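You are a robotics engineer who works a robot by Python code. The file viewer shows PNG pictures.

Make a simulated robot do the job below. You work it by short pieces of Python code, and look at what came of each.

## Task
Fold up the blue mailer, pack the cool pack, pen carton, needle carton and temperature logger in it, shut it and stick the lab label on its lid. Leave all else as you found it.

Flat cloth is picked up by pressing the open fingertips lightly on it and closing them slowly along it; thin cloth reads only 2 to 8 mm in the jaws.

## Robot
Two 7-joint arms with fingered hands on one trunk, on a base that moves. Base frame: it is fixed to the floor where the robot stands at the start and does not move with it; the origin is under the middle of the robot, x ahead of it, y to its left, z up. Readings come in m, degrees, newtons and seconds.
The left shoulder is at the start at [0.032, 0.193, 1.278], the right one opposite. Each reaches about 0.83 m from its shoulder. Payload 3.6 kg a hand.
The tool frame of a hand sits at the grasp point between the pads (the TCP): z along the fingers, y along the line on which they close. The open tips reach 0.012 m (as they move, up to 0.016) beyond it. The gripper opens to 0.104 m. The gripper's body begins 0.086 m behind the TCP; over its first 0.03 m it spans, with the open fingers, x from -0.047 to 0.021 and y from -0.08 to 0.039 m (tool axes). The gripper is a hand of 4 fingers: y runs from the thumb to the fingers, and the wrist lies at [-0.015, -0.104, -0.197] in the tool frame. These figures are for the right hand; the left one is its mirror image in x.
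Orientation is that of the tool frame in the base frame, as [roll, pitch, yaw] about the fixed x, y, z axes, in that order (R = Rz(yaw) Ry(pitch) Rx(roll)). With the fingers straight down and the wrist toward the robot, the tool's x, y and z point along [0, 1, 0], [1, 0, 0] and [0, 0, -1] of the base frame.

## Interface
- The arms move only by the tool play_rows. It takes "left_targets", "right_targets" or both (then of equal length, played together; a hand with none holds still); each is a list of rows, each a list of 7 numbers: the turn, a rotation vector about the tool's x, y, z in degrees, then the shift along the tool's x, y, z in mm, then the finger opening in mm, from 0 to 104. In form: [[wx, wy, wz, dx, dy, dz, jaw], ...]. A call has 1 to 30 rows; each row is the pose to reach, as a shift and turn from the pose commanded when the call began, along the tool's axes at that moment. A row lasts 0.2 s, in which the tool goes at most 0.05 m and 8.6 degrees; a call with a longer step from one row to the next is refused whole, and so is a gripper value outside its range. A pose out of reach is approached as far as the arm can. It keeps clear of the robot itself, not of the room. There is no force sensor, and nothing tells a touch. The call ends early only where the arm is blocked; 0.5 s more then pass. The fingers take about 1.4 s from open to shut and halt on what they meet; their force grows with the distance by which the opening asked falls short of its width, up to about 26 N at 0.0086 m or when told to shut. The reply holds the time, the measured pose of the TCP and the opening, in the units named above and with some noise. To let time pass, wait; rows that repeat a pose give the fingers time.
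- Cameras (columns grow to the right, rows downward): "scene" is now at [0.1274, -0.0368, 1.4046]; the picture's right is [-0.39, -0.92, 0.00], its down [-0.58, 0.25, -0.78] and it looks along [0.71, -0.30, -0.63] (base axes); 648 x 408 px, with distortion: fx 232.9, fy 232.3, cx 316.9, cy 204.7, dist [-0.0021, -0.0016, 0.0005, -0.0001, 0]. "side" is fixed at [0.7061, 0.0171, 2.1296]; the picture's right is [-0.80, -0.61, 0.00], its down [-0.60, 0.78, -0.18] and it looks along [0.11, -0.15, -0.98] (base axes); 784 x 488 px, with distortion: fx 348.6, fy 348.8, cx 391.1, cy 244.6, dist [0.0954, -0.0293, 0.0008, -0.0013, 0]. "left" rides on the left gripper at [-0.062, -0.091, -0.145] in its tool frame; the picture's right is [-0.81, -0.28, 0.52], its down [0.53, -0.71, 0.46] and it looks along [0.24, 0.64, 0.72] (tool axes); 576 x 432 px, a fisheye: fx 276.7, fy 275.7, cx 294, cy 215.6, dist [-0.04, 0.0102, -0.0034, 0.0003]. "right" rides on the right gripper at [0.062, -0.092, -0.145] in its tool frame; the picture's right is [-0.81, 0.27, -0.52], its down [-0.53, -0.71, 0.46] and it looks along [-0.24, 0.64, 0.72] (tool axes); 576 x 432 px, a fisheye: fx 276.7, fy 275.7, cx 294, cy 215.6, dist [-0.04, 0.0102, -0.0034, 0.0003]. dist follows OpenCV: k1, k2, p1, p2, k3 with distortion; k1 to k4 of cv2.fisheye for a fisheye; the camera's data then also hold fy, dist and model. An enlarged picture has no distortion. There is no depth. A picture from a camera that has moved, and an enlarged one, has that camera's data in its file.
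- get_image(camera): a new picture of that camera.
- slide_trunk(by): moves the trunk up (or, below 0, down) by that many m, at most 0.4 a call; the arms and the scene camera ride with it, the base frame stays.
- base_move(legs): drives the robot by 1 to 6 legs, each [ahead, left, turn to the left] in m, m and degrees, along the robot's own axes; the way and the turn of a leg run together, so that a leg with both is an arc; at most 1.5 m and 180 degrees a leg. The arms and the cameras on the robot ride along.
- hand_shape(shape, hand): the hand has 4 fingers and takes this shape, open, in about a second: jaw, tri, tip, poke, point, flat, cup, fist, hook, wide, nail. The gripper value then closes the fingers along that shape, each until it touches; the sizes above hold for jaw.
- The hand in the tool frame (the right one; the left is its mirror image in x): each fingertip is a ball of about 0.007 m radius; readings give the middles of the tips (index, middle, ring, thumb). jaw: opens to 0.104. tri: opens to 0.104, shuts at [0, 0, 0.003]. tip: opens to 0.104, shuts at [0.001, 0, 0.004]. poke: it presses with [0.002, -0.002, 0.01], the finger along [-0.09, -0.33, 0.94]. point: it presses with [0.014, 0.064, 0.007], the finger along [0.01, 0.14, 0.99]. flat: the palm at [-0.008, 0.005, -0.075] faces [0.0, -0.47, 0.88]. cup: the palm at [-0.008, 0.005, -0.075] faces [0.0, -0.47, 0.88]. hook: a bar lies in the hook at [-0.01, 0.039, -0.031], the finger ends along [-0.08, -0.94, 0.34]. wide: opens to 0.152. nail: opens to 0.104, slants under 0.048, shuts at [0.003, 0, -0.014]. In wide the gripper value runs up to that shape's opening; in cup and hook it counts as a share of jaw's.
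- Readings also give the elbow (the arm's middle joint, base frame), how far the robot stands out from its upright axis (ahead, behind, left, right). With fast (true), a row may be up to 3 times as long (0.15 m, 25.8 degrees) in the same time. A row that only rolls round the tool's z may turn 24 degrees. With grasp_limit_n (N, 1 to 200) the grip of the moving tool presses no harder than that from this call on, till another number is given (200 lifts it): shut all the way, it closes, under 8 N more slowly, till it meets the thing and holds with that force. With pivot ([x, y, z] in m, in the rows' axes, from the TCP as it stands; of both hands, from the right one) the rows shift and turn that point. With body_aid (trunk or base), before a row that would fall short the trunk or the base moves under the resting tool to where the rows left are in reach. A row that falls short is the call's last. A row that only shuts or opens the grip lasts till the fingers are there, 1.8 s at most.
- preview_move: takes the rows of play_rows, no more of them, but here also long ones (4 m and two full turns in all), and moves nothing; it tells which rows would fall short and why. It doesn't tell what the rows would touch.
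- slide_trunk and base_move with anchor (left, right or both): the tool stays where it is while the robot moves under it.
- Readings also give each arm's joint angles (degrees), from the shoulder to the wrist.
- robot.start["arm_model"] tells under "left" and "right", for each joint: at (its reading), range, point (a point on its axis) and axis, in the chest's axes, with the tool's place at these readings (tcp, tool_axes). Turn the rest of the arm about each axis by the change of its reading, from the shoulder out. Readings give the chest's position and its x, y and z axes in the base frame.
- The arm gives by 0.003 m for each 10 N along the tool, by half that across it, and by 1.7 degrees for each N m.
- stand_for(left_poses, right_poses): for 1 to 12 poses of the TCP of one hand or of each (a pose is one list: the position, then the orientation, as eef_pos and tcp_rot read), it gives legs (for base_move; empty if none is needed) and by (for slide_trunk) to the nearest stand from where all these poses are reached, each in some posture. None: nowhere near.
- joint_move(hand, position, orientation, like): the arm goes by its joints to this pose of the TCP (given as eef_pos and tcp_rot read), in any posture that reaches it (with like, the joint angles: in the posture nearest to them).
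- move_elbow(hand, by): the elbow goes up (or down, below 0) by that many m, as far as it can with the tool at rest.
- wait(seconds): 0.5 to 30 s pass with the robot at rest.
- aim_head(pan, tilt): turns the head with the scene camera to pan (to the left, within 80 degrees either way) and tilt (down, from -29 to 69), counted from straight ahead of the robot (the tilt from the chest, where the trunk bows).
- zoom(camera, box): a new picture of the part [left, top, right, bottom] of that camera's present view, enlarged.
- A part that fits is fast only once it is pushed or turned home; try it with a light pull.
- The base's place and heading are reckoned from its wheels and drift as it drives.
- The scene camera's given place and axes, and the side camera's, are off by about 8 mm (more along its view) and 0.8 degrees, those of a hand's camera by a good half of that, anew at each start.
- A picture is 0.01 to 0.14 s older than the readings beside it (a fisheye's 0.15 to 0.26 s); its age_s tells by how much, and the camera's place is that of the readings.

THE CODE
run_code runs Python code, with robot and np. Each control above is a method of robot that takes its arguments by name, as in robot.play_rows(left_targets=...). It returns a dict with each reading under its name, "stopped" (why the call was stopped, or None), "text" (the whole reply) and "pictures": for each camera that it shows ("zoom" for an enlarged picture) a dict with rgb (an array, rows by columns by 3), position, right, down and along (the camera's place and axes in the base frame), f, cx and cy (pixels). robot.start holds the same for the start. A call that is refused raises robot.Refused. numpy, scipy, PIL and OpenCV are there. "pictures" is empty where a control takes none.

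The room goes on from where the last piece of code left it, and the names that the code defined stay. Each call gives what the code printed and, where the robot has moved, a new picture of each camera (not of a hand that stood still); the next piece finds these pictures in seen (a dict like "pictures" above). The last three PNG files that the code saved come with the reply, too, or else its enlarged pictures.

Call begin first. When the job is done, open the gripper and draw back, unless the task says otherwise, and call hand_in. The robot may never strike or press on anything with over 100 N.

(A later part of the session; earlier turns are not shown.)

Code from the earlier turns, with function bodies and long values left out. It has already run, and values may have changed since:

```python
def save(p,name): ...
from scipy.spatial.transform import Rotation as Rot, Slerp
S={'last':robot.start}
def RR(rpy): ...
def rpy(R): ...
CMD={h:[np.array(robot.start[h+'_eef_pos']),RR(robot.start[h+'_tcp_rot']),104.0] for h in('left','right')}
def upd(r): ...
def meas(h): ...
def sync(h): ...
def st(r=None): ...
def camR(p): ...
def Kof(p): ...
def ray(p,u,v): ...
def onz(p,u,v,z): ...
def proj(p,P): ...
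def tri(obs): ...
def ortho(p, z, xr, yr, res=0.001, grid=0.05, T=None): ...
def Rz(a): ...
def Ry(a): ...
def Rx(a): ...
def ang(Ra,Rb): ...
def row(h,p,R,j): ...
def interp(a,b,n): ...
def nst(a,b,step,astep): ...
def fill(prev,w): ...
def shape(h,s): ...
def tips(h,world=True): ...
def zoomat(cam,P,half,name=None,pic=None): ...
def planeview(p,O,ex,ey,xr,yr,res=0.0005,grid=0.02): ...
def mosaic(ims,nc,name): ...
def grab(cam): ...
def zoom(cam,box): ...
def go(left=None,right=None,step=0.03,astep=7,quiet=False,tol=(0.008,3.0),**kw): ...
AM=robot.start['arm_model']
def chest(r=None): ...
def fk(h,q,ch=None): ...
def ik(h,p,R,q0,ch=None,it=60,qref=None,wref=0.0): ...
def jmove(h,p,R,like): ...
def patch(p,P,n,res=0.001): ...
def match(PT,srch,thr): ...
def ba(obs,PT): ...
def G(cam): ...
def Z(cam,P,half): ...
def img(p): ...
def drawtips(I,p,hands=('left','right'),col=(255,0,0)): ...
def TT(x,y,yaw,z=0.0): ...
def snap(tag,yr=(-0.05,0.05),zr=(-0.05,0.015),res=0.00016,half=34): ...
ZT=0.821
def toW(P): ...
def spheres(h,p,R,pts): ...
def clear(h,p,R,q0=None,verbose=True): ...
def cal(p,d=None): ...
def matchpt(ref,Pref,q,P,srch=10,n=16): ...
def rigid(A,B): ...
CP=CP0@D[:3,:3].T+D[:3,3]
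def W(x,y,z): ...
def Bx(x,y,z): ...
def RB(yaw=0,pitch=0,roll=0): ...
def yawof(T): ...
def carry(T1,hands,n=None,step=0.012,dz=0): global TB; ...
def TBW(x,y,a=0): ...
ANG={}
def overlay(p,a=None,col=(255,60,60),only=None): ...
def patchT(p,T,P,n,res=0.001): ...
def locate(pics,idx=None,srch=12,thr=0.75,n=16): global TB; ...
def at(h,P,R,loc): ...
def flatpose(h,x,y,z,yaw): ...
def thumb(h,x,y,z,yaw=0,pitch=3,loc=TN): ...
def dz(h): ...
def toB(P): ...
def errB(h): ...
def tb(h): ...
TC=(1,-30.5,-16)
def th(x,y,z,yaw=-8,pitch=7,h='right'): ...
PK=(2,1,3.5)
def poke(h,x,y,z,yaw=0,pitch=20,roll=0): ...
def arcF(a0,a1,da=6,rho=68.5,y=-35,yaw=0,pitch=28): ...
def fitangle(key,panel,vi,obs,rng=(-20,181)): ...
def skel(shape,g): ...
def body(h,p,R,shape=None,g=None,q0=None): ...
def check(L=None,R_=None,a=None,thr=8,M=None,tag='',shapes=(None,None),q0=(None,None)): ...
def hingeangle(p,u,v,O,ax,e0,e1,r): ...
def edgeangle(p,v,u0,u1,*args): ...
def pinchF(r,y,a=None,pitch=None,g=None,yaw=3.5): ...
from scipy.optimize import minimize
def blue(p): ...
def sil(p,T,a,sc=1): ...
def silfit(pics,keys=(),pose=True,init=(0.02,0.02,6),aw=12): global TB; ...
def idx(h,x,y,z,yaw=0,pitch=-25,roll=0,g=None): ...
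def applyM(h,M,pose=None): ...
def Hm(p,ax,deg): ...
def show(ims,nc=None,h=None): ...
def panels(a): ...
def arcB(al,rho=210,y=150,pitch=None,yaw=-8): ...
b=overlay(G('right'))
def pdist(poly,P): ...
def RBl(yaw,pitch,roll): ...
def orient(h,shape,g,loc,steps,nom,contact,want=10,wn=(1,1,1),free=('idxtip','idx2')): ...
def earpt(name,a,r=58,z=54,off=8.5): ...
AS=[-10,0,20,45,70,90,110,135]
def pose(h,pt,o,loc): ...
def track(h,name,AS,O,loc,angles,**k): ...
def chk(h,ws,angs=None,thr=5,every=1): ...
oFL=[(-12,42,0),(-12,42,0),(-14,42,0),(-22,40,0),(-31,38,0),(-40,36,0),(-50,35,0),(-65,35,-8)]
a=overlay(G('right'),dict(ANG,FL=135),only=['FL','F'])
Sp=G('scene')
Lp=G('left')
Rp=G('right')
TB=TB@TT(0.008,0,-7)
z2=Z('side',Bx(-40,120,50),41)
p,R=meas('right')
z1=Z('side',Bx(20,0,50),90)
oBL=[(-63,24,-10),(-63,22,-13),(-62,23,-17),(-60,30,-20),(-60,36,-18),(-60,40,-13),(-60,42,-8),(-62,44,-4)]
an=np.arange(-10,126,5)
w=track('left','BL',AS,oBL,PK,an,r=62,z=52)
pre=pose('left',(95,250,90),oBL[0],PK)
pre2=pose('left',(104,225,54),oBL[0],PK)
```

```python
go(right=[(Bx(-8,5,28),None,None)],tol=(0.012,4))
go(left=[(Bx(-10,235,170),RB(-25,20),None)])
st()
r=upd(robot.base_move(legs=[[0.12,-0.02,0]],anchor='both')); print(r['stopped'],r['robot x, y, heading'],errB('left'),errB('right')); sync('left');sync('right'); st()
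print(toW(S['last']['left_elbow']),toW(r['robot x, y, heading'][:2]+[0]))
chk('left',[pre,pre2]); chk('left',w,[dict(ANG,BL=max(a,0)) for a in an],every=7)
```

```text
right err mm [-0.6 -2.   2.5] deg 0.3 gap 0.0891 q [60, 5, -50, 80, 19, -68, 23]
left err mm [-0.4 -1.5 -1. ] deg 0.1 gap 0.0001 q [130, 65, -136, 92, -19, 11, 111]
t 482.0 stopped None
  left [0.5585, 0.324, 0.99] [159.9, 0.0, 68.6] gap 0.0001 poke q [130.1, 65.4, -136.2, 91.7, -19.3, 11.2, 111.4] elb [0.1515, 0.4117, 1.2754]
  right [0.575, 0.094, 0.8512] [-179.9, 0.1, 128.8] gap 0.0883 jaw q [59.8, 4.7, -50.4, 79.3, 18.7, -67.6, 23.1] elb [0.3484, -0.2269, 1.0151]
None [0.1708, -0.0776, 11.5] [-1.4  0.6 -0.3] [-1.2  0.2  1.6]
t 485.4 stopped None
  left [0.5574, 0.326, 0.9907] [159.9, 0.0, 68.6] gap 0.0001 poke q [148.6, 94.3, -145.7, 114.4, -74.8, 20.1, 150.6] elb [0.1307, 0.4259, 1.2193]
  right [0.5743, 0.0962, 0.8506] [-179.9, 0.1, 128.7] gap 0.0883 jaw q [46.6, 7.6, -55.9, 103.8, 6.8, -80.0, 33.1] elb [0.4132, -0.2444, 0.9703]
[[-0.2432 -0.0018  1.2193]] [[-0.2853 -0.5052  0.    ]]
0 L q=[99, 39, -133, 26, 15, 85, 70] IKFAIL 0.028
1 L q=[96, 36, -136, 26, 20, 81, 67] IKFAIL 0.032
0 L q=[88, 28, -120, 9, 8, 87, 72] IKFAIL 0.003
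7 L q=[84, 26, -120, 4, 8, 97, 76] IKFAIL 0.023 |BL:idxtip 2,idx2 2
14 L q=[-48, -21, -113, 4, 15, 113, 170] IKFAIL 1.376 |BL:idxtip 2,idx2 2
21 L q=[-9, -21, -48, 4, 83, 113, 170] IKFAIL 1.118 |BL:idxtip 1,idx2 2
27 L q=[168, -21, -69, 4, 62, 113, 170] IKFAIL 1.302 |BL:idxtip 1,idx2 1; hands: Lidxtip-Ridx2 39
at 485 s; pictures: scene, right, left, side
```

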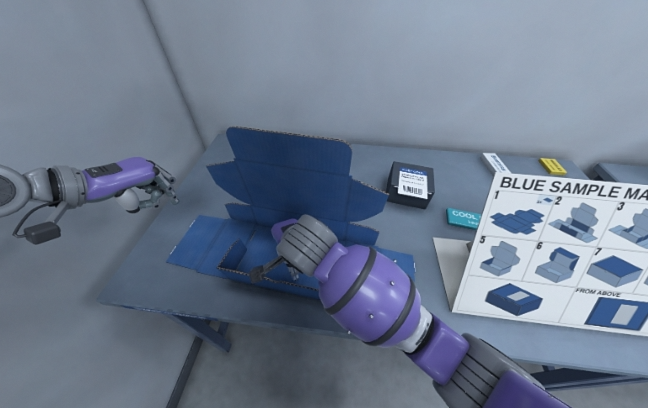

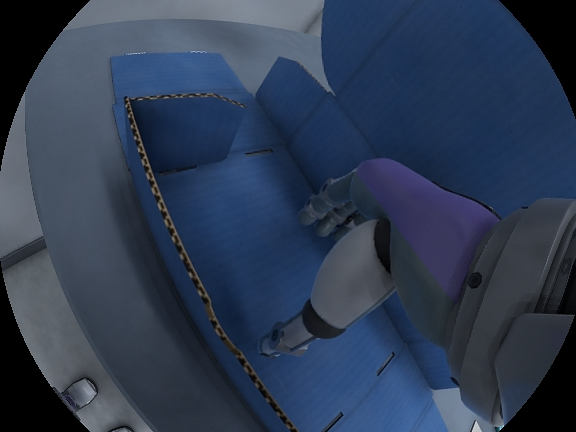

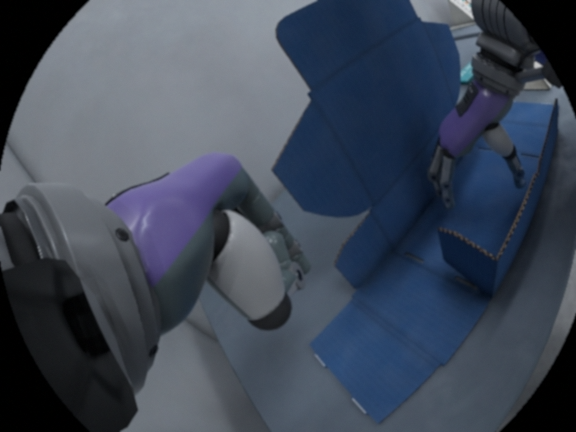

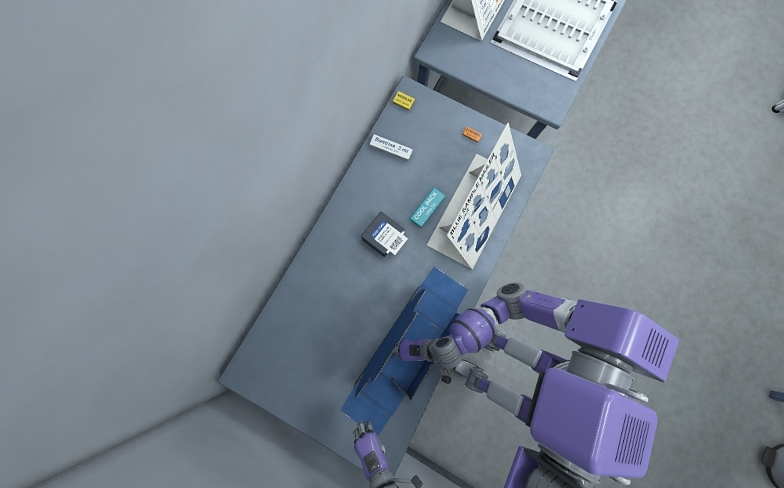

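```python
def ik(h,p,R,q0,ch=None,it=80,qref=None,wref=0.0):
    q=np.array(q0,float); lim=np.array(AM[h]['range']); best=None
    for k in range(it):
        P,Rr,pts,ax=fk(h,q,ch)
        e=np.r_[p-P,0.3*Rot.from_matrix(R@Rr.T).as_rotvec()]; ne=np.linalg.norm(e)
        if best is None or ne<best[0] or (wref and ne<5e-4): best=(ne,q.copy())
        if ne<3e-4 and (wref==0 or k>25): break
        J=np.vstack([np.cross(ax,P-pts).T,0.3*ax.T]); lam=1e-4+0.05*ne**2*4
        for _ in range(2):
            Ji=J.T@np.linalg.inv(J@J.T+lam*np.eye(6)); dq=Ji@e
            if wref: dq+=(np.eye(7)-Ji@J)@(np.radians(np.array(qref)-q)*wref)
            blk=((q<=lim[:,0]+2.01)&(dq<0))|((q>=lim[:,1]-2.01)&(dq>0))
            if not blk.any(): break
            J=J*~blk
        dq*=min(1,0.25/max(1e-9,np.abs(dq).max())); q=np.clip(q+np.degrees(dq),lim[:,0]+2,lim[:,1]-2)
    q=best[1]; P,Rr,pts,ax=fk(h,q,ch)
    return q,np.linalg.norm(p-P),ang(R,Rr),pts
QN=[50,45,-35,105,40,-60,15]
def jplan(h,p,R,qref=QN,q0=None):
    q1,e,ea,pts=ik(h,np.array(p),R,qref,qref=qref,wref=0.3); q0=np.array(S['last'][h+'_joint angles'] if q0 is None else q0); print('target q',q1.round(),e)
    for t in np.linspace(0,1,7):
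        P,Rr,pts,_=fk(h,q0+(q1-q0)*t); c,r=spheres(h,P,Rr,pts); w_=toW(c)
        print('%.2f'%t,'tcp W',toW(P)[0].round(3),'lwall %.3f'%(0.115-w_[:,1]-r).min(),'card %.3f'%(np.linalg.norm(c[:,None]-CP,axis=2).min(1)-r).min())
    return q1
tp=(W(0.14,-0.15,ZT+0.22),RB(-15,10))
q1=jplan('left',*tp)
```

```text
target q [ 58.  99. -47. 122.  87. -31.   6.] 0.0003422684106275661
0.00 tcp W [ 0.161 -0.17   0.991] lwall 0.056 card 0.590
0.17 tcp W [ 0.181 -0.18   1.038] lwall 0.056 card 0.592
0.33 tcp W [ 0.2   -0.163  1.075] lwall 0.056 card 0.611
0.50 tcp W [ 0.21  -0.134  1.088] lwall 0.056 card 0.622
0.67 tcp W [ 0.203 -0.114  1.079] lwall 0.056 card 0.622
0.83 tcp W [ 0.179 -0.117  1.058] lwall 0.056 card 0.621
1.00 tcp W [ 0.14  -0.15   1.041] lwall 0.057 card 0.606
at 485 s; pictures: none, as the robot has not moved
```

```python
def shoulderB(h): return toB(fk(h,S['last'][h+'_joint angles'])[2][1])[0]
def orient(h,shape,g,loc,steps,nom,contact,want=10,wn=(1,1,1),free=('idxtip','idx2'),reach=(260,560),extra=None):
    P,r,nm=skel(shape,g); s=1 if h=='right' else -1; P=np.vstack([P,[(-15,-104,-197)]]); r=np.r_[r,48]; nm=nm+['wrist']
    P=(P-np.array(loc))*[s,1,1]; fr=np.array([n in free for n in nm]); out=[]; prev=None; sh=shoulderB(h)
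    for k,(pt,a) in enumerate(steps):
        pn=panels(a)[0]; n0=np.array(nom(k) if callable(nom) else nom,float)
        def cl(x):
            Q=P@RBl(*x).T+pt; D={}
            for key,poly in pn.items():
                if np.linalg.norm(poly.mean(0)-Q.mean(0))>330: continue
                d=pdist(poly,Q)-r-1.2
                if key in contact: d=np.where(fr,np.where(d<-1.5,d,want),d)
                D[key]=d
            D['table']=np.where(toW(Q*0.001@TB[:3,:3].T+TB[:3,3])[:,0]>-r*0.001,Q[:,2]-r,99)
            if extra is not None: D['other']=(np.linalg.norm(Q[:,None]-extra[0],axis=2)-extra[1]).min(1)-r-8
            return D,np.linalg.norm(Q[-1]-sh)
        def f(x):
            D,dist=cl(x); D=np.array(list(D.values())); v=np.maximum(0,want-D.min(0))
            return (v**2).sum()*0.3+v.max()**2+(((x-n0)*wn)**2).sum()*0.03+(0 if prev is None else ((x-prev)**2).sum()*0.05)+0.3*(max(0,dist-reach[1])+max(0,reach[0]-dist))**2
        x0=n0 if prev is None else prev
        best=min((minimize(f,x,method='Nelder-Mead',options=dict(initial_simplex=np.vstack([x,x+np.eye(3)*12]),xatol=0.5,fatol=0.2,maxfev=150)) for x in([x0] if prev is None else [x0,n0])),key=lambda r_:r_.fun)
        prev=best.x; out.append(prev); D,dist=cl(prev); kk=min(D,key=lambda k_:D[k_].min())
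        print(k,np.round(pt).astype(int).tolist(),prev.round().astype(int).tolist(),kk,nm[D[kk].argmin()],'%.1f'%D[kk].min(),'reach %d'%dist)
    return out
z1=Z('side',Bx(20,0,50),90); silfit([z1,G('scene'),G('left'),G('right')],['B','lid'],init=(0.003,0.003,1),aw=3)
AS=[-10,0,20,45,70,90,110,125]
oBL=orient('left','poke',0,PK,[(earpt('BL',a,r=62,z=52),dict(ANG,BL=max(a,0))) for a in AS],(-45,20,-10),['BL'])
```

```text
silfit W [ 0.1489 -0.4037] yaw -5.6 {'B': 90.3, 'lid': 6.6}
0 [101, 183, 52] [-48, 11, -12] BL thb2 9.5 reach 560
1 [90, 185, 52] [-47, 14, -11] BL idx2 10.0 reach 549
2 [69, 184, 52] [-46, 19, -19] DL palm 9.8 reach 559
3 [44, 173, 52] [-42, 24, -21] BL idx1 9.0 reach 540
4 [27, 152, 52] [-40, 28, -25] BL idx1 8.3 reach 529
5 [20, 132, 52] [-38, 35, -26] BL idx1 8.1 reach 521
6 [21, 110, 52] [-38, 43, -22] BL idx1 8.1 reach 509
7 [26, 94, 52] [-40, 47, -18] BL idx1 8.3 reach 503
at 485 s; pictures: 767_zoom.png
```

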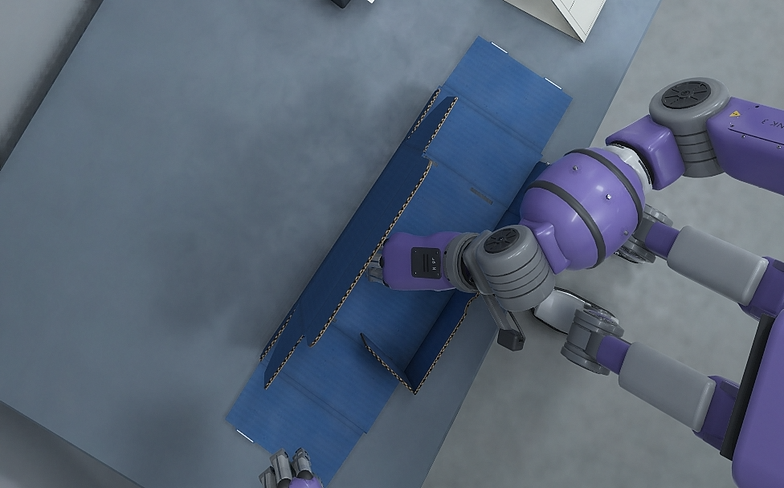

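```python
oBL=[(-47,13,-13),(-47,15,-14),(-46,19,-19),(-42,24,-21),(-40,28,-23),(-38,32,-23),(-38,36,-20),(-40,38,-18)]
tp=pose('left',(60,255,120),(-30,15,-5),PK)
q1=jplan('left',*tp[:2],qref=[50,40,-30,80,50,-40,0])
jmove('left',tp[0],tp[1],q1); st()
an=np.arange(-10,124,5); w=track('left','BL',AS,oBL,PK,an,r=62,z=52)
pre=pose('left',(95,240,80),oBL[0],PK); pre2=pose('left',(104,222,54),oBL[0],PK)
chk('left',[pre,pre2]); chk('left',w,[dict(ANG,BL=max(a,0)) for a in an],every=5)
```

```text
target q [ 40.  53.  -8.  85.  90. -62. -41.] 0.0001432635882574792
0.00 tcp W [ 0.161 -0.17   0.991] lwall 0.056 card 0.590
0.17 tcp W [ 0.242 -0.162  1.078] lwall 0.056 card 0.595
0.33 tcp W [ 0.311 -0.148  1.141] lwall 0.063 card 0.596
0.50 tcp W [ 0.352 -0.121  1.145] lwall 0.074 card 0.578
0.67 tcp W [ 0.351 -0.105  1.083] lwall 0.087 card 0.574
0.83 tcp W [ 0.306 -0.121  0.995] lwall 0.103 card 0.590
1.00 tcp W [ 0.234 -0.153  0.944] lwall 0.100 card 0.610
None [40.5, 52.6, -8.7, 85.4, 89.7, -61.5, -41.5] [0.6261, 0.3537, 0.9422]
t 490.2 stopped None
  left [0.6261, 0.3537, 0.9422] [164.8, 4.7, 62.3] gap 0.0001 poke q [40.5, 52.6, -8.7, 85.4, 89.7, -61.5, -41.5] elb [0.2255, 0.3772, 1.0724]
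  right [0.5742, 0.0962, 0.8506] [-179.9, 0.1, 128.7] gap 0.0884 jaw q [46.6, 7.5, -55.9, 103.9, 6.8, -80.1, 33.0] elb [0.4132, -0.2444, 0.9703]
0 L q=[69, 38, -23, 43, 93, -83, -70]
1 L q=[69, 35, -24, 39, 92, -80, -73]
0 L q=[62, 36, -24, 53, 92, -76, -64]
5 L q=[57, 37, -20, 54, 99, -79, -67] |BL:idxtip 2,idx2 3
10 L q=[47, 40, -14, 62, 105, -76, -65] |BL:idxtip 2,idx2 3
15 L q=[39, 40, -10, 70, 108, -73, -64] |BL:idxtip 2,idx2 2
20 L q=[32, 38, -7, 77, 111, -67, -65] |BL:idxtip 1,idx2 2
25 L q=[28, 35, -5, 83, 110, -63, -69] |BL:idx2 1,idxtip 1,idx1 5
26 L q=[28, 34, -5, 83, 110, -62, -70] |BL:idx2 1,idxtip 1,idx1 5
at 490 s; pictures: scene, left, side
```

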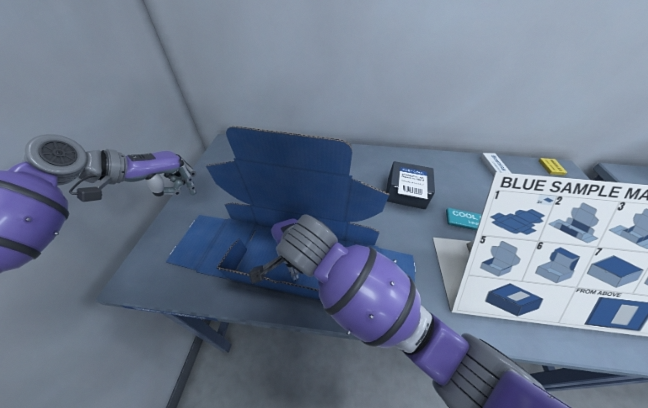

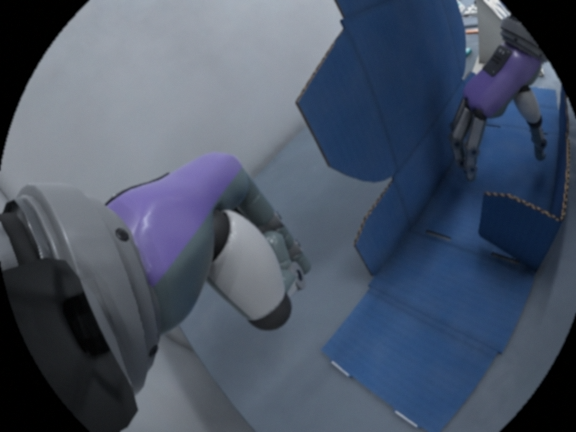

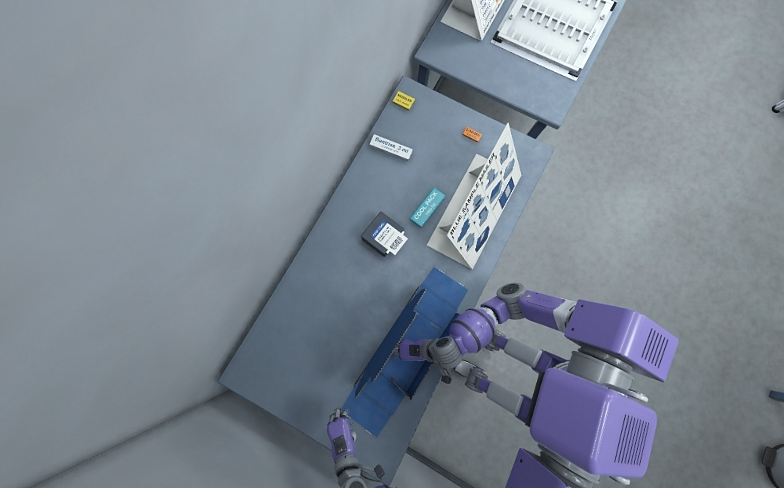

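```python
go(right=[(Bx(-8,5,2),RB(35),None)],step=0.005,tol=(0.017,4))
go(left=[pre,pre2,w[0]],step=0.02)
go(left=w[:13]); a=img(G('right'))
go(left=w[13:]); upd(robot.wait(seconds=0.7)); b=overlay(G('right'),dict(ANG,BL=120),only=['BL','B'])
go(left=track('left','BL',AS,oBL,PK,np.arange(115,58,-6),r=62,z=52)); upd(robot.wait(seconds=0.5))
ANG['BL']=88; z1=Z('side',Bx(20,0,50),90); silfit([z1,G('scene'),G('left'),G('right')],['B','lid'],init=(0.003,0.003,1),aw=3)
z2=Z('side',Bx(0,120,50),41); show([a,b,overlay(G('right'),only=['BL','B','FL']),overlay(z2,only=['BL','FL','F'])],h=400)
```

```text
right err mm [ 1.2  0.8 10.5] deg 1.1 gap 0.0877 q [45, 8, -56, 101, 5, -76, 33]
left err mm [-1.3  0.4  0.6] deg 0.3 gap 0.0001 q [62, 35, -22, 52, 90, -77, -64]
left OFF mm [2.2448 5.7426 5.4237] deg 1.0
stopped: None
time_s: 497.6
left_eef_pos: [0.6143, 0.274, 0.8803]
left_tcp_rot: [153.7, 18.7, 43.5]
left_finger_gap: 0.0001
left_shape: poke
left_fingertips: [[-0.0022, -0.0009, 0.0033], [0.0088, -0.0046, -0.0466], [0.0241, -0.0064, -0.0551], [-0.006, -0.004, -0.0406]]
left_joint angles: [43.8, 38.6, -9.1, 65.9, 103.2, -76.1, -63.9]
left_elbow: [0.2666, 0.3338, 1.0264]
right_eef_pos: [0.5713, 0.0985, 0.8345]
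right_tcp_rot: [178.5, 0.3, 129.4]
right_finger_gap: 0.0885
right_shape: jaw
right_fingertips: [[0.0054, 0.0516, 0.0035], [-0.0107, 0.0491, 0.0031], [-0.026, 0.0513, 0.0002], [-0.0004, -0.0548, 0.0029]]
right_joint angles: [44.9, 7.9, -56.9, 102.2, 4.6, -75.6, 33.2]
right_elbow: [0.4032, -0.2508, 0.9643]
left joints allow a turn about the tool's z of: [40.0, -220.0]
trunk travel left (down, up): [-0.47, 0.067]
robot x, y, heading: [0.1709, -0.0776, 11.5]
stands out: [0.559, 0.26, 0.515, 0.276]
chest position: [0.2018, -0.0724, 1.25]
chest axes: [[0.9183, 0.1848, -0.3501], [-0.1973, 0.9804, 0.0], [0.3432, 0.0691, 0.9367]]
head pan, tilt: [5.0, 47.9]
Traceback (most recent call last):
  File "code81", line 4, in <module>
    go(left=w[:13]); a=img(G('right'))
    ~~^^^^^^^^^^^^^
  File "code12", line 25, in go
    raise RuntimeError('move fell short')
RuntimeError: move fell short
at 498 s; pictures: scene, right, left, side
```

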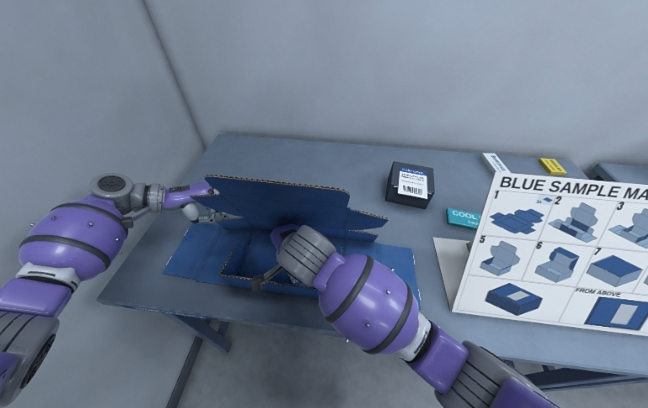

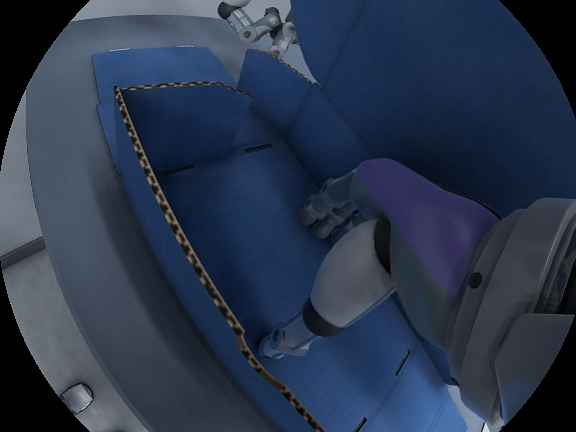

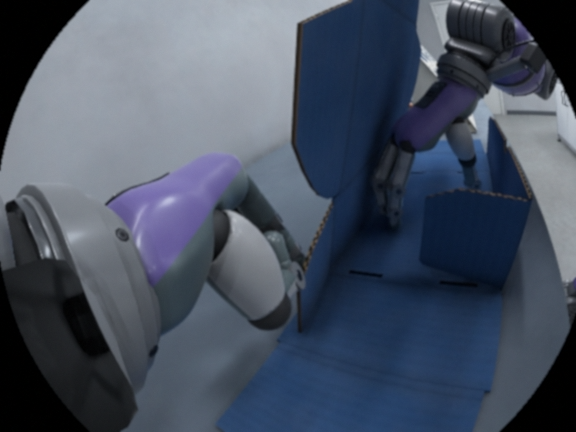

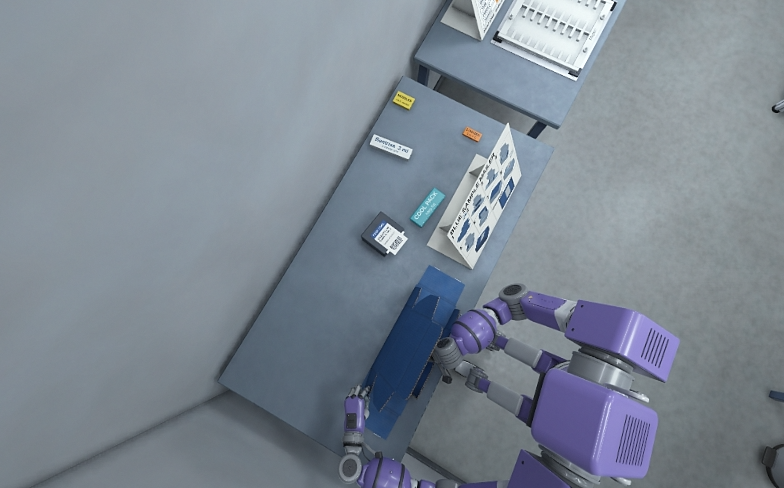

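```python
print(toB(tips('left')[0]))
a=img(Z('left',Bx(60,170,30),90))
go(left=[pose('left',(75,190,54),oBL[2],PK),pose('left',(95,195,54),oBL[1],PK),pose('left',(95,235,70),oBL[0],PK)],step=0.01); upd(robot.wait(seconds=0.5))
ANG['BL']=0; z1=Z('side',Bx(20,0,50),90); Lp=G('left'); silfit([z1,G('scene'),Lp,G('right')],['B','lid','BL'],init=(0.004,0.004,3),aw=4)
show([a,overlay(Lp),overlay(z1)],h=450)
```

```text
[[ 41.1835 176.078   56.8254]]
left err mm [-0.7 -4.5 -4.2] deg 1.2 gap 0.0001 q [68, 36, -20, 41, 91, -84, -72]
silfit W [ 0.1429 -0.4057] yaw -1.3 {'B': 96.8, 'lid': 6.5, 'BL': 3.6}
at 501 s; pictures: scene, left, side, v025.png
```

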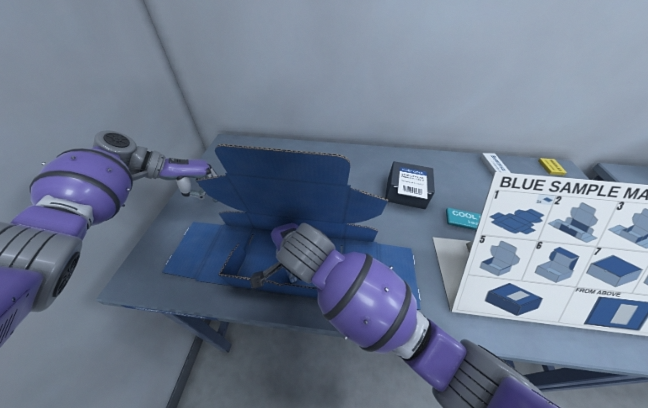

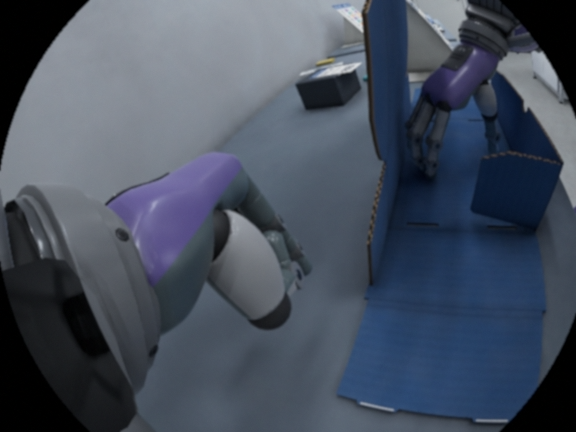

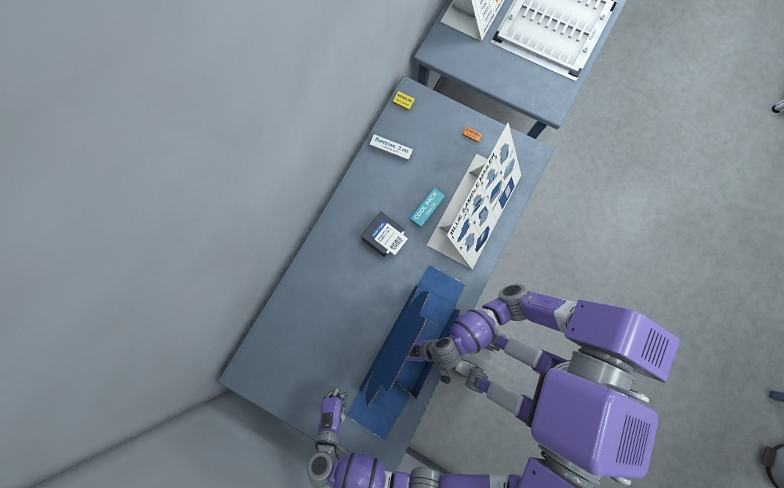

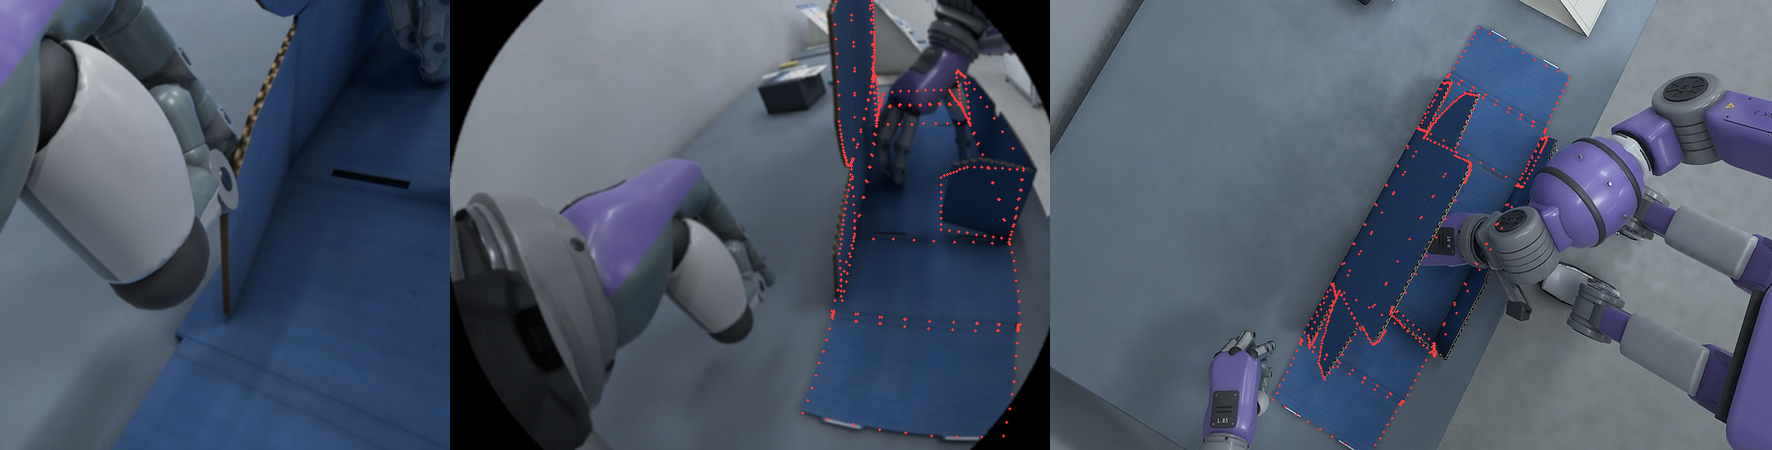

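```python
sync('left')
def go(left=None,right=None,step=0.03,astep=7,quiet=False,tol=(0.009,3.0),**kw):
    Wp={h:w for h,w in(('left',left),('right',right)) if w is not None}
    seq={h:[] for h in Wp}; cur={h:tuple(CMD[h]) for h in Wp}
    for i in range(len(next(iter(Wp.values())))):
        nx={h:fill(cur[h],Wp[h][i]) for h in Wp}
        n=max(nst(cur[h],nx[h],step,astep) for h in Wp)
        for h in Wp: seq[h]+=interp(cur[h],nx[h],n)
        cur=nx
    N=len(next(iter(seq.values())))
    for s in range(0,N,30):
        a={h+'_targets':[row(h,*q) for q in seq[h][s:s+30]] for h in Wp}
        r=upd(robot.play_rows(**a,**kw))
        for h in Wp: CMD[h]=list(seq[h][s:s+30][-1])
        short=bool(r['stopped']) or 'out of reach' in r['text']
        off=any(np.linalg.norm(meas(h)[0]-CMD[h][0])>tol[0] or ang(meas(h)[1],CMD[h][1])>tol[1] for h in Wp)
        if short or off:
            for h in Wp: print(h,'OFF mm',errB(h),'deg %.1f'%ang(meas(h)[1],CMD[h][1]),r[h+'_joint angles'])
            print('stopped:',r['stopped'],[l for l in r['text'].split('\n') if 'reach' in l or 'block' in l])
            if short:
                for h in Wp: sync(h)
            raise RuntimeError('move fell short' if short else 'pose off')
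    if not quiet:
        for h in Wp: print(h,'err',errB(h),'%.1f deg'%ang(meas(h)[1],CMD[h][1]),'gap',S['last'][h+'_finger_gap'],'q',np.round(S['last'][h+'_joint angles']).astype(int).tolist())
    return True
o=(-25,45,0)
ws=[pose('left',(40,255,130),(-35,25,-5),PK),pose('left',(5,215,175),o,PK),pose('left',(15,150,180),o,PK)]; chk('left',ws,thr=10)
chk('left',[pose('left',(140,150,172),o,PK)],[dict(ANG,B=72,lid=-3)],thr=10)
go(left=ws); go(left=[pose('left',(90,150,182),o,PK),pose('left',(140,150,172),o,PK)],step=0.012)
go(left=[pose('left',(90,150,182),o,PK),pose('left',(30,155,180),o,PK),ws[1],ws[0]],step=0.015)
ANG.update(B=88,lid=2,BL=0); z1=Z('side',Bx(20,0,50),90); Lp=G('left'); silfit([z1,G('scene'),Lp,G('right')],['B','lid'],init=(0.003,0.003,1),aw=4); show([overlay(Lp),overlay(z1)],h=450)
```

```text
0 L q=[21, 53, 8, 94, 101, -57, -51]
1 L q=[-2, 37, 25, 118, 98, -37, -52]
2 L q=[0, 39, 15, 126, 77, -29, -33]
0 L q=[29, 36, -3, 103, 75, -31, -36] |DL:idxtip -7,idx2 -5,idx1 8
left err [-1.1 -1.6  0.8] 0.2 deg gap 0.0001 q [0, 37, 16, 126, 77, -30, -34]
left err [-1.6 -1.6 -1.2] 0.1 deg gap 0.0001 q [28, 35, -2, 103, 76, -32, -37]
left err [-1.2 -1.2 -0.4] 0.2 deg gap 0.0001 q [20, 55, 6, 94, 104, -54, -52]
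silfit W [ 0.1424 -0.4044] yaw -1.0 {'B': 77.4, 'lid': 7.4}
at 511 s; pictures: scene, left, side, v026.png
```

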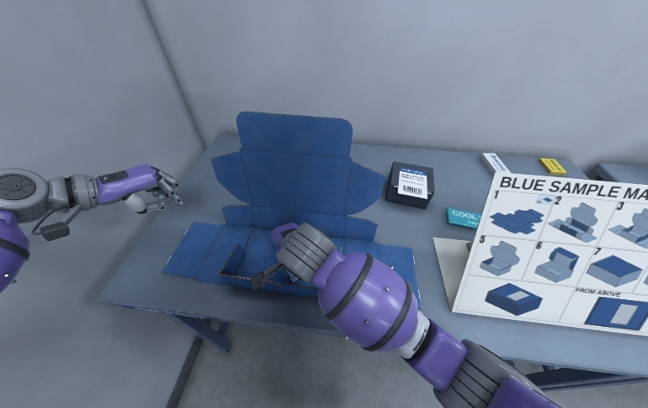

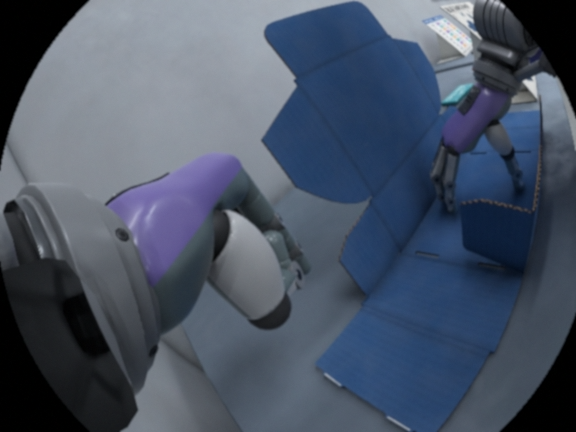

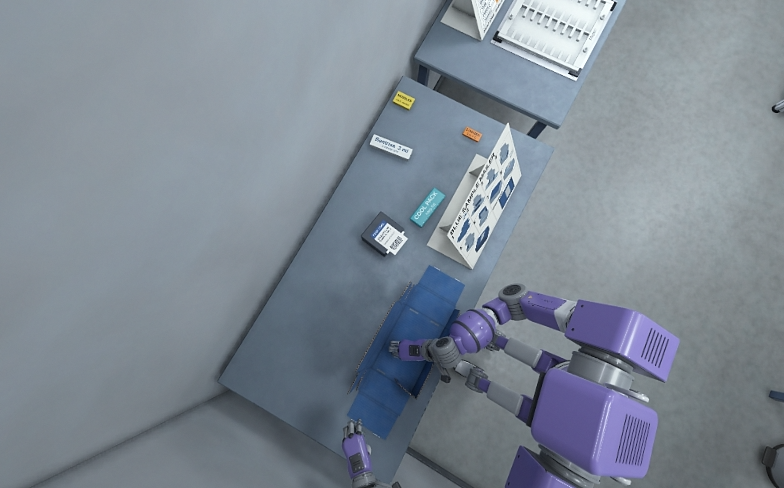

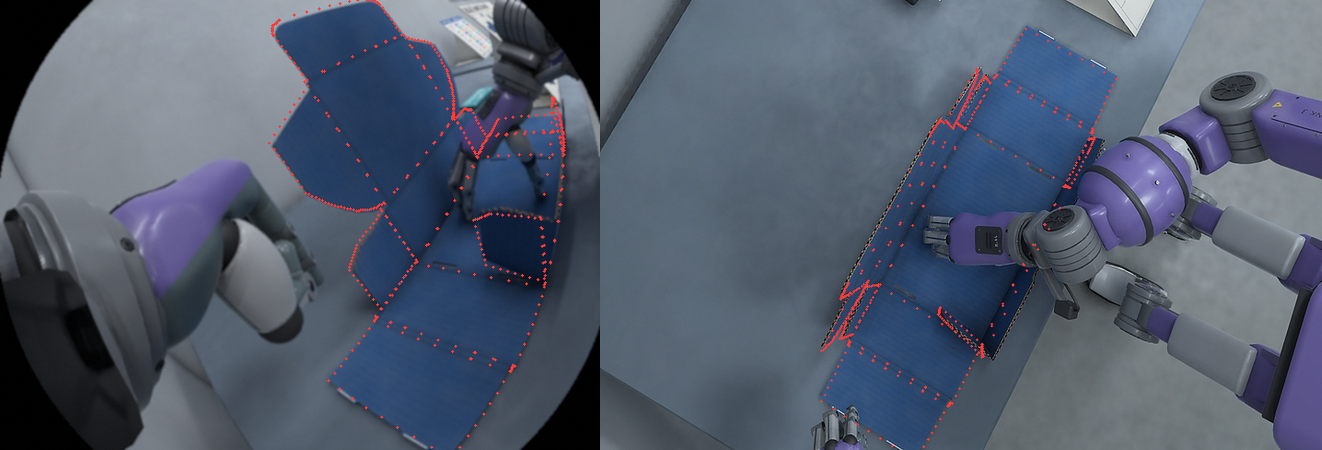

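```python
p,R=meas('right')
go(right=[(p+[0,0,0.015],None,None),(Bx(13,25,26),RB(3),80)],tol=(0.012,4)); check(R_=(Bx(13,25,14),RB(3),80),a=dict(ANG,B=90),thr=6)
go(right=[(Bx(13,25,2),None,None)],step=0.005,tol=(0.017,4))
an=np.arange(-10,124,5); w=track('left','BL',AS,oBL,PK,an,r=62,z=44)
pre=pose('left',(105,240,70),oBL[0],PK); pre2=pose('left',(114,215,46),oBL[0],PK); pre3=pose('left',(114,184,44),oBL[0],PK)
chk('left',[pre,pre2,pre3],thr=8); chk('left',w,[dict(ANG,B=90,BL=max(a,0)) for a in an],every=7,thr=6)
go(left=[pre,pre2,pre3,w[0]],step=0.02)
go(left=w[:13]); a=img(G('left'))
show([a,img(G('right'))])
```

```text
right err [ 0.2 -1.9  0.9] 0.5 deg gap 0.0794 q [47, -4, -57, 93, -11, -91, 57]
 R q=[46, -3, -58, 92, -11, -89, 58] |base:midtip 0,idxtip 0,thbtip 1 |B:mid1 -1,mid2 1,ring2 4 |table:midtip 3
right err [ 1.7 -0.4 11.7] 0.7 deg gap 0.0792 q [48, -2, -60, 91, -9, -88, 61]
0 L q=[62, 43, -23, 51, 97, -77, -66]
1 L q=[61, 39, -24, 50, 96, -74, -66]
2 L q=[58, 39, -25, 57, 95, -71, -61] |BL:thb2 6
0 L q=[55, 41, -24, 62, 95, -70, -59] |BL:thb2 4
7 L q=[46, 43, -17, 65, 105, -72, -63] |BL:idxtip 1,idx2 3
14 L q=[33, 44, -11, 76, 111, -65, -63] |BL:idxtip 1,idx2 2
21 L q=[24, 40, -7, 84, 114, -58, -66] |BL:idxtip 1,idx2 2,idx1 6
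26 L q=[22, 37, -6, 88, 113, -54, -70] |BL:idx2 1,idxtip 1,idx1 4
left err [-0.2  0.  -0.4] 0.4 deg gap 0.0001 q [53, 40, -21, 63, 93, -71, -58]
left err [-1.4 -0.7 -0.5] 0.4 deg gap 0.0001 q [35, 43, -10, 75, 108, -67, -62]
at 519 s; pictures: scene, right, left, side, v027.png
```

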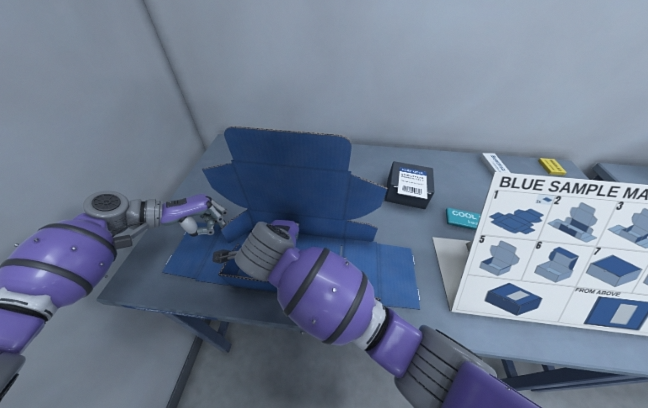

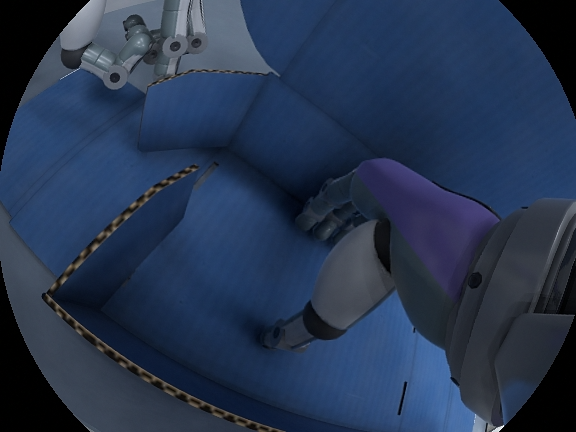

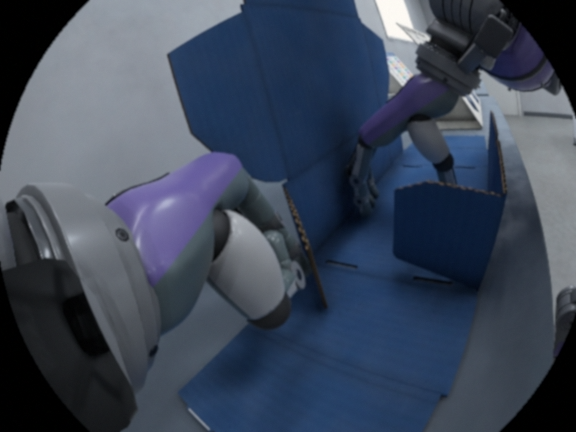

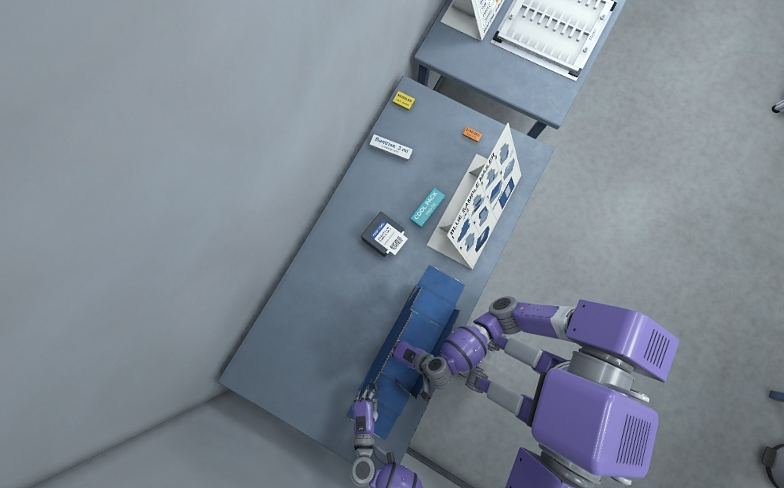

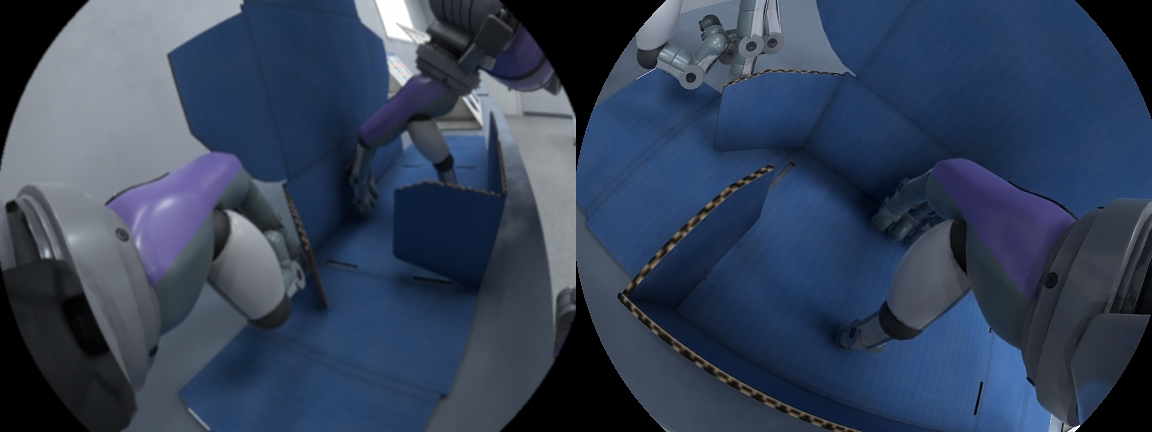

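```python
go(left=w[13:]+track('left','BL',AS,oBL,PK,[124],r=61,z=44)); upd(robot.wait(seconds=0.7))
go(left=track('left','BL',AS,oBL,PK,np.arange(118,62,-6),r=62,z=44))
go(left=[pose('left',(15,215,70),(-40,25,-15),PK)]); upd(robot.wait(seconds=0.5))
ANG.update(BL=90,B=90); z1=Z('side',Bx(20,0,50),90); Lp=G('left'); Rp=G('right'); silfit([z1,G('scene'),Lp,Rp],['B','lid'],init=(0.003,0.003,1),aw=3)
show([overlay(Rp,only=['BL','B','FL','F']),overlay(Lp,only=['BL','B','FL','F']),overlay(Z('side',Bx(0,120,50),41),only=['BL','FL','F'])],h=450)
```

```text
left err [-0.4 -1.5 -1.2] 0.5 deg gap 0.0001 q [21, 34, -4, 88, 110, -56, -70]
left err [-1.1 -0.8 -0.4] 0.6 deg gap 0.0001 q [30, 42, -7, 78, 109, -66, -62]
left err [0.3 0.1 0.2] 0.6 deg gap 0.0001 q [23, 49, 0, 85, 110, -63, -62]
silfit W [ 0.1397 -0.4064] yaw -1.7 {'B': 83.2, 'lid': 8.4}
scaled 0.9885535900104059
at 528 s; pictures: scene, left, side, v028.png
```

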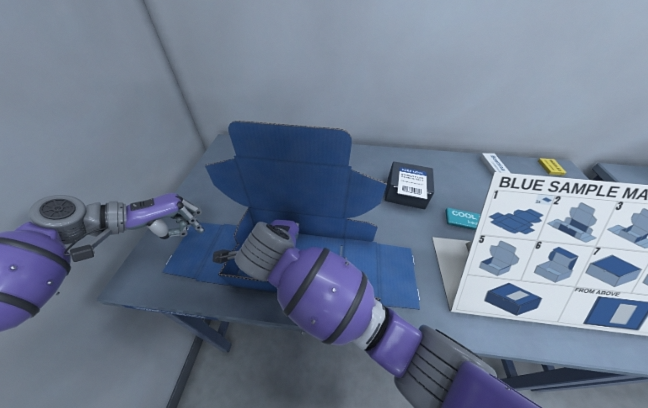

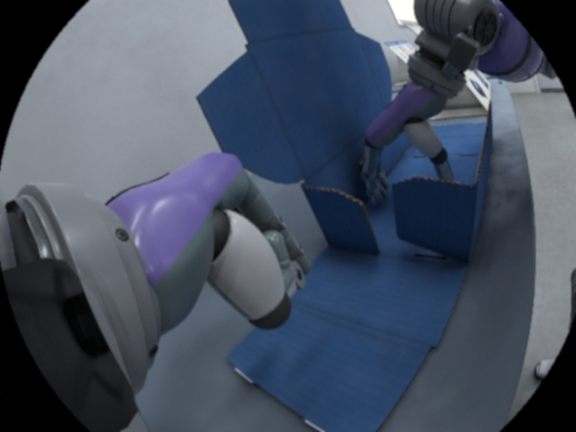

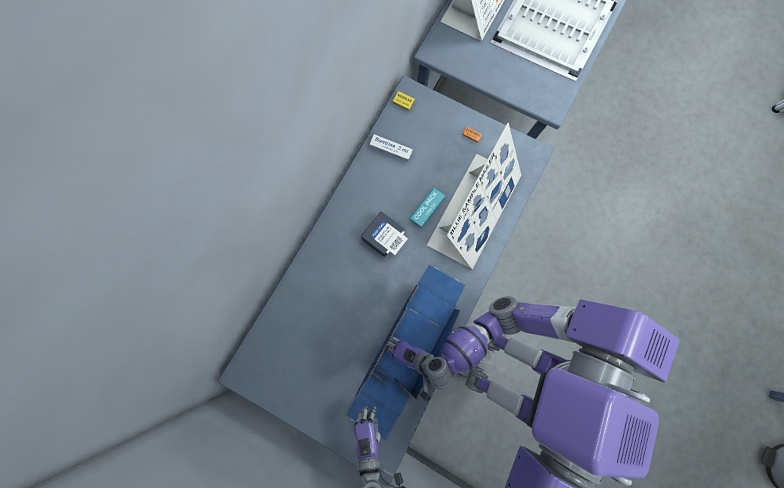

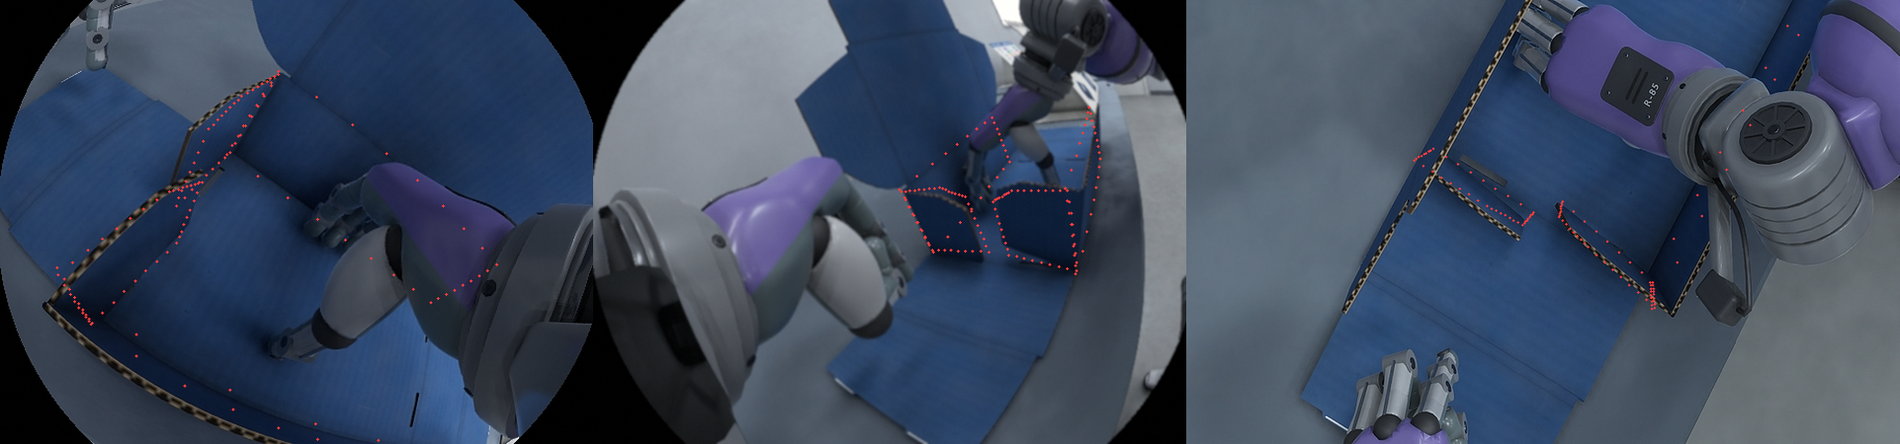

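```python
ANG.update(BL=82,F=84)
go(left=[pose('left',(-10,290,150),(-25,20,-5),PK)])
p,R=meas('right')
go(right=[(p+[0,0,0.015],None,None),(Bx(-5,0,60),RB(5),60),(Bx(-30,-30,135),RB(0,3),40)],tol=(0.012,4))
r=upd(robot.base_move(legs=[[-0.08,0.0,0]],anchor='both')); print(r['stopped'],r['robot x, y, heading']); sync('left');sync('right')
go(left=[(W(0.08,-0.09,ZT+0.2),None,None)])
check(R_=pinchF(60,-40,pitch=5,g=40,yaw=0))
go(right=[pinchF(135,-40,pitch=5,g=40,yaw=0),pinchF(60,-40,pitch=5,yaw=0)],step=0.02)
go(right=[(None,None,0)],grasp_limit_n=22)
z1=Z('side',Bx(20,0,50),100); silfit([z1])
carry(TBW(0.13,-0.415,20),('right',))
z1=Z('side',Bx(20,0,50),100); silfit([z1])
carry(TBW(0.125,-0.42,35),('right',))
z1=Z('side',Bx(20,0,50),100); silfit([z1]); show([overlay(z1)])
```

```text
left err [-1.2 -1.6 -0.1] 0.2 deg gap 0.0001 q [-4, 62, 26, 106, 100, -48, -38]
right err [ 0.7 -0.5  0.6] 0.4 deg gap 0.0414 q [48, 0, -56, 121, -13, -115, 54]
None [0.0946, -0.0954, 11.2]
left err [-1.2 -0.6  2.3] 0.2 deg gap 0.0001 q [2, 67, 26, 101, 104, -53, -36]
 R q=[42, 5, -58, 113, -16, -99, 57]
right err [-0.4 -0.7 -0.6] 0.3 deg gap 0.0407 q [42, 6, -58, 113, -16, -99, 57]
right err [-0.5 -0.5 -0.5] 0.4 deg gap 0.0031 q [42, 6, -58, 113, -16, -99, 57]
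silfit W [ 0.1417 -0.4178] yaw -8.1 {}
right err [-0.8 -0.7  0.1] 0.2 deg gap 0.0028 q [45, 23, -54, 120, 10, -79, 38]
silfit W [ 0.142  -0.4347] yaw 5.6 {}
right err [ 1.8 -0.8  0.7] 0.2 deg gap 0.0018 q [54, 34, -54, 113, 43, -61, 6]
silfit W [ 0.1082 -0.4131] yaw 45.4 {}
at 546 s; pictures: scene, right, left, side, v029.png
```

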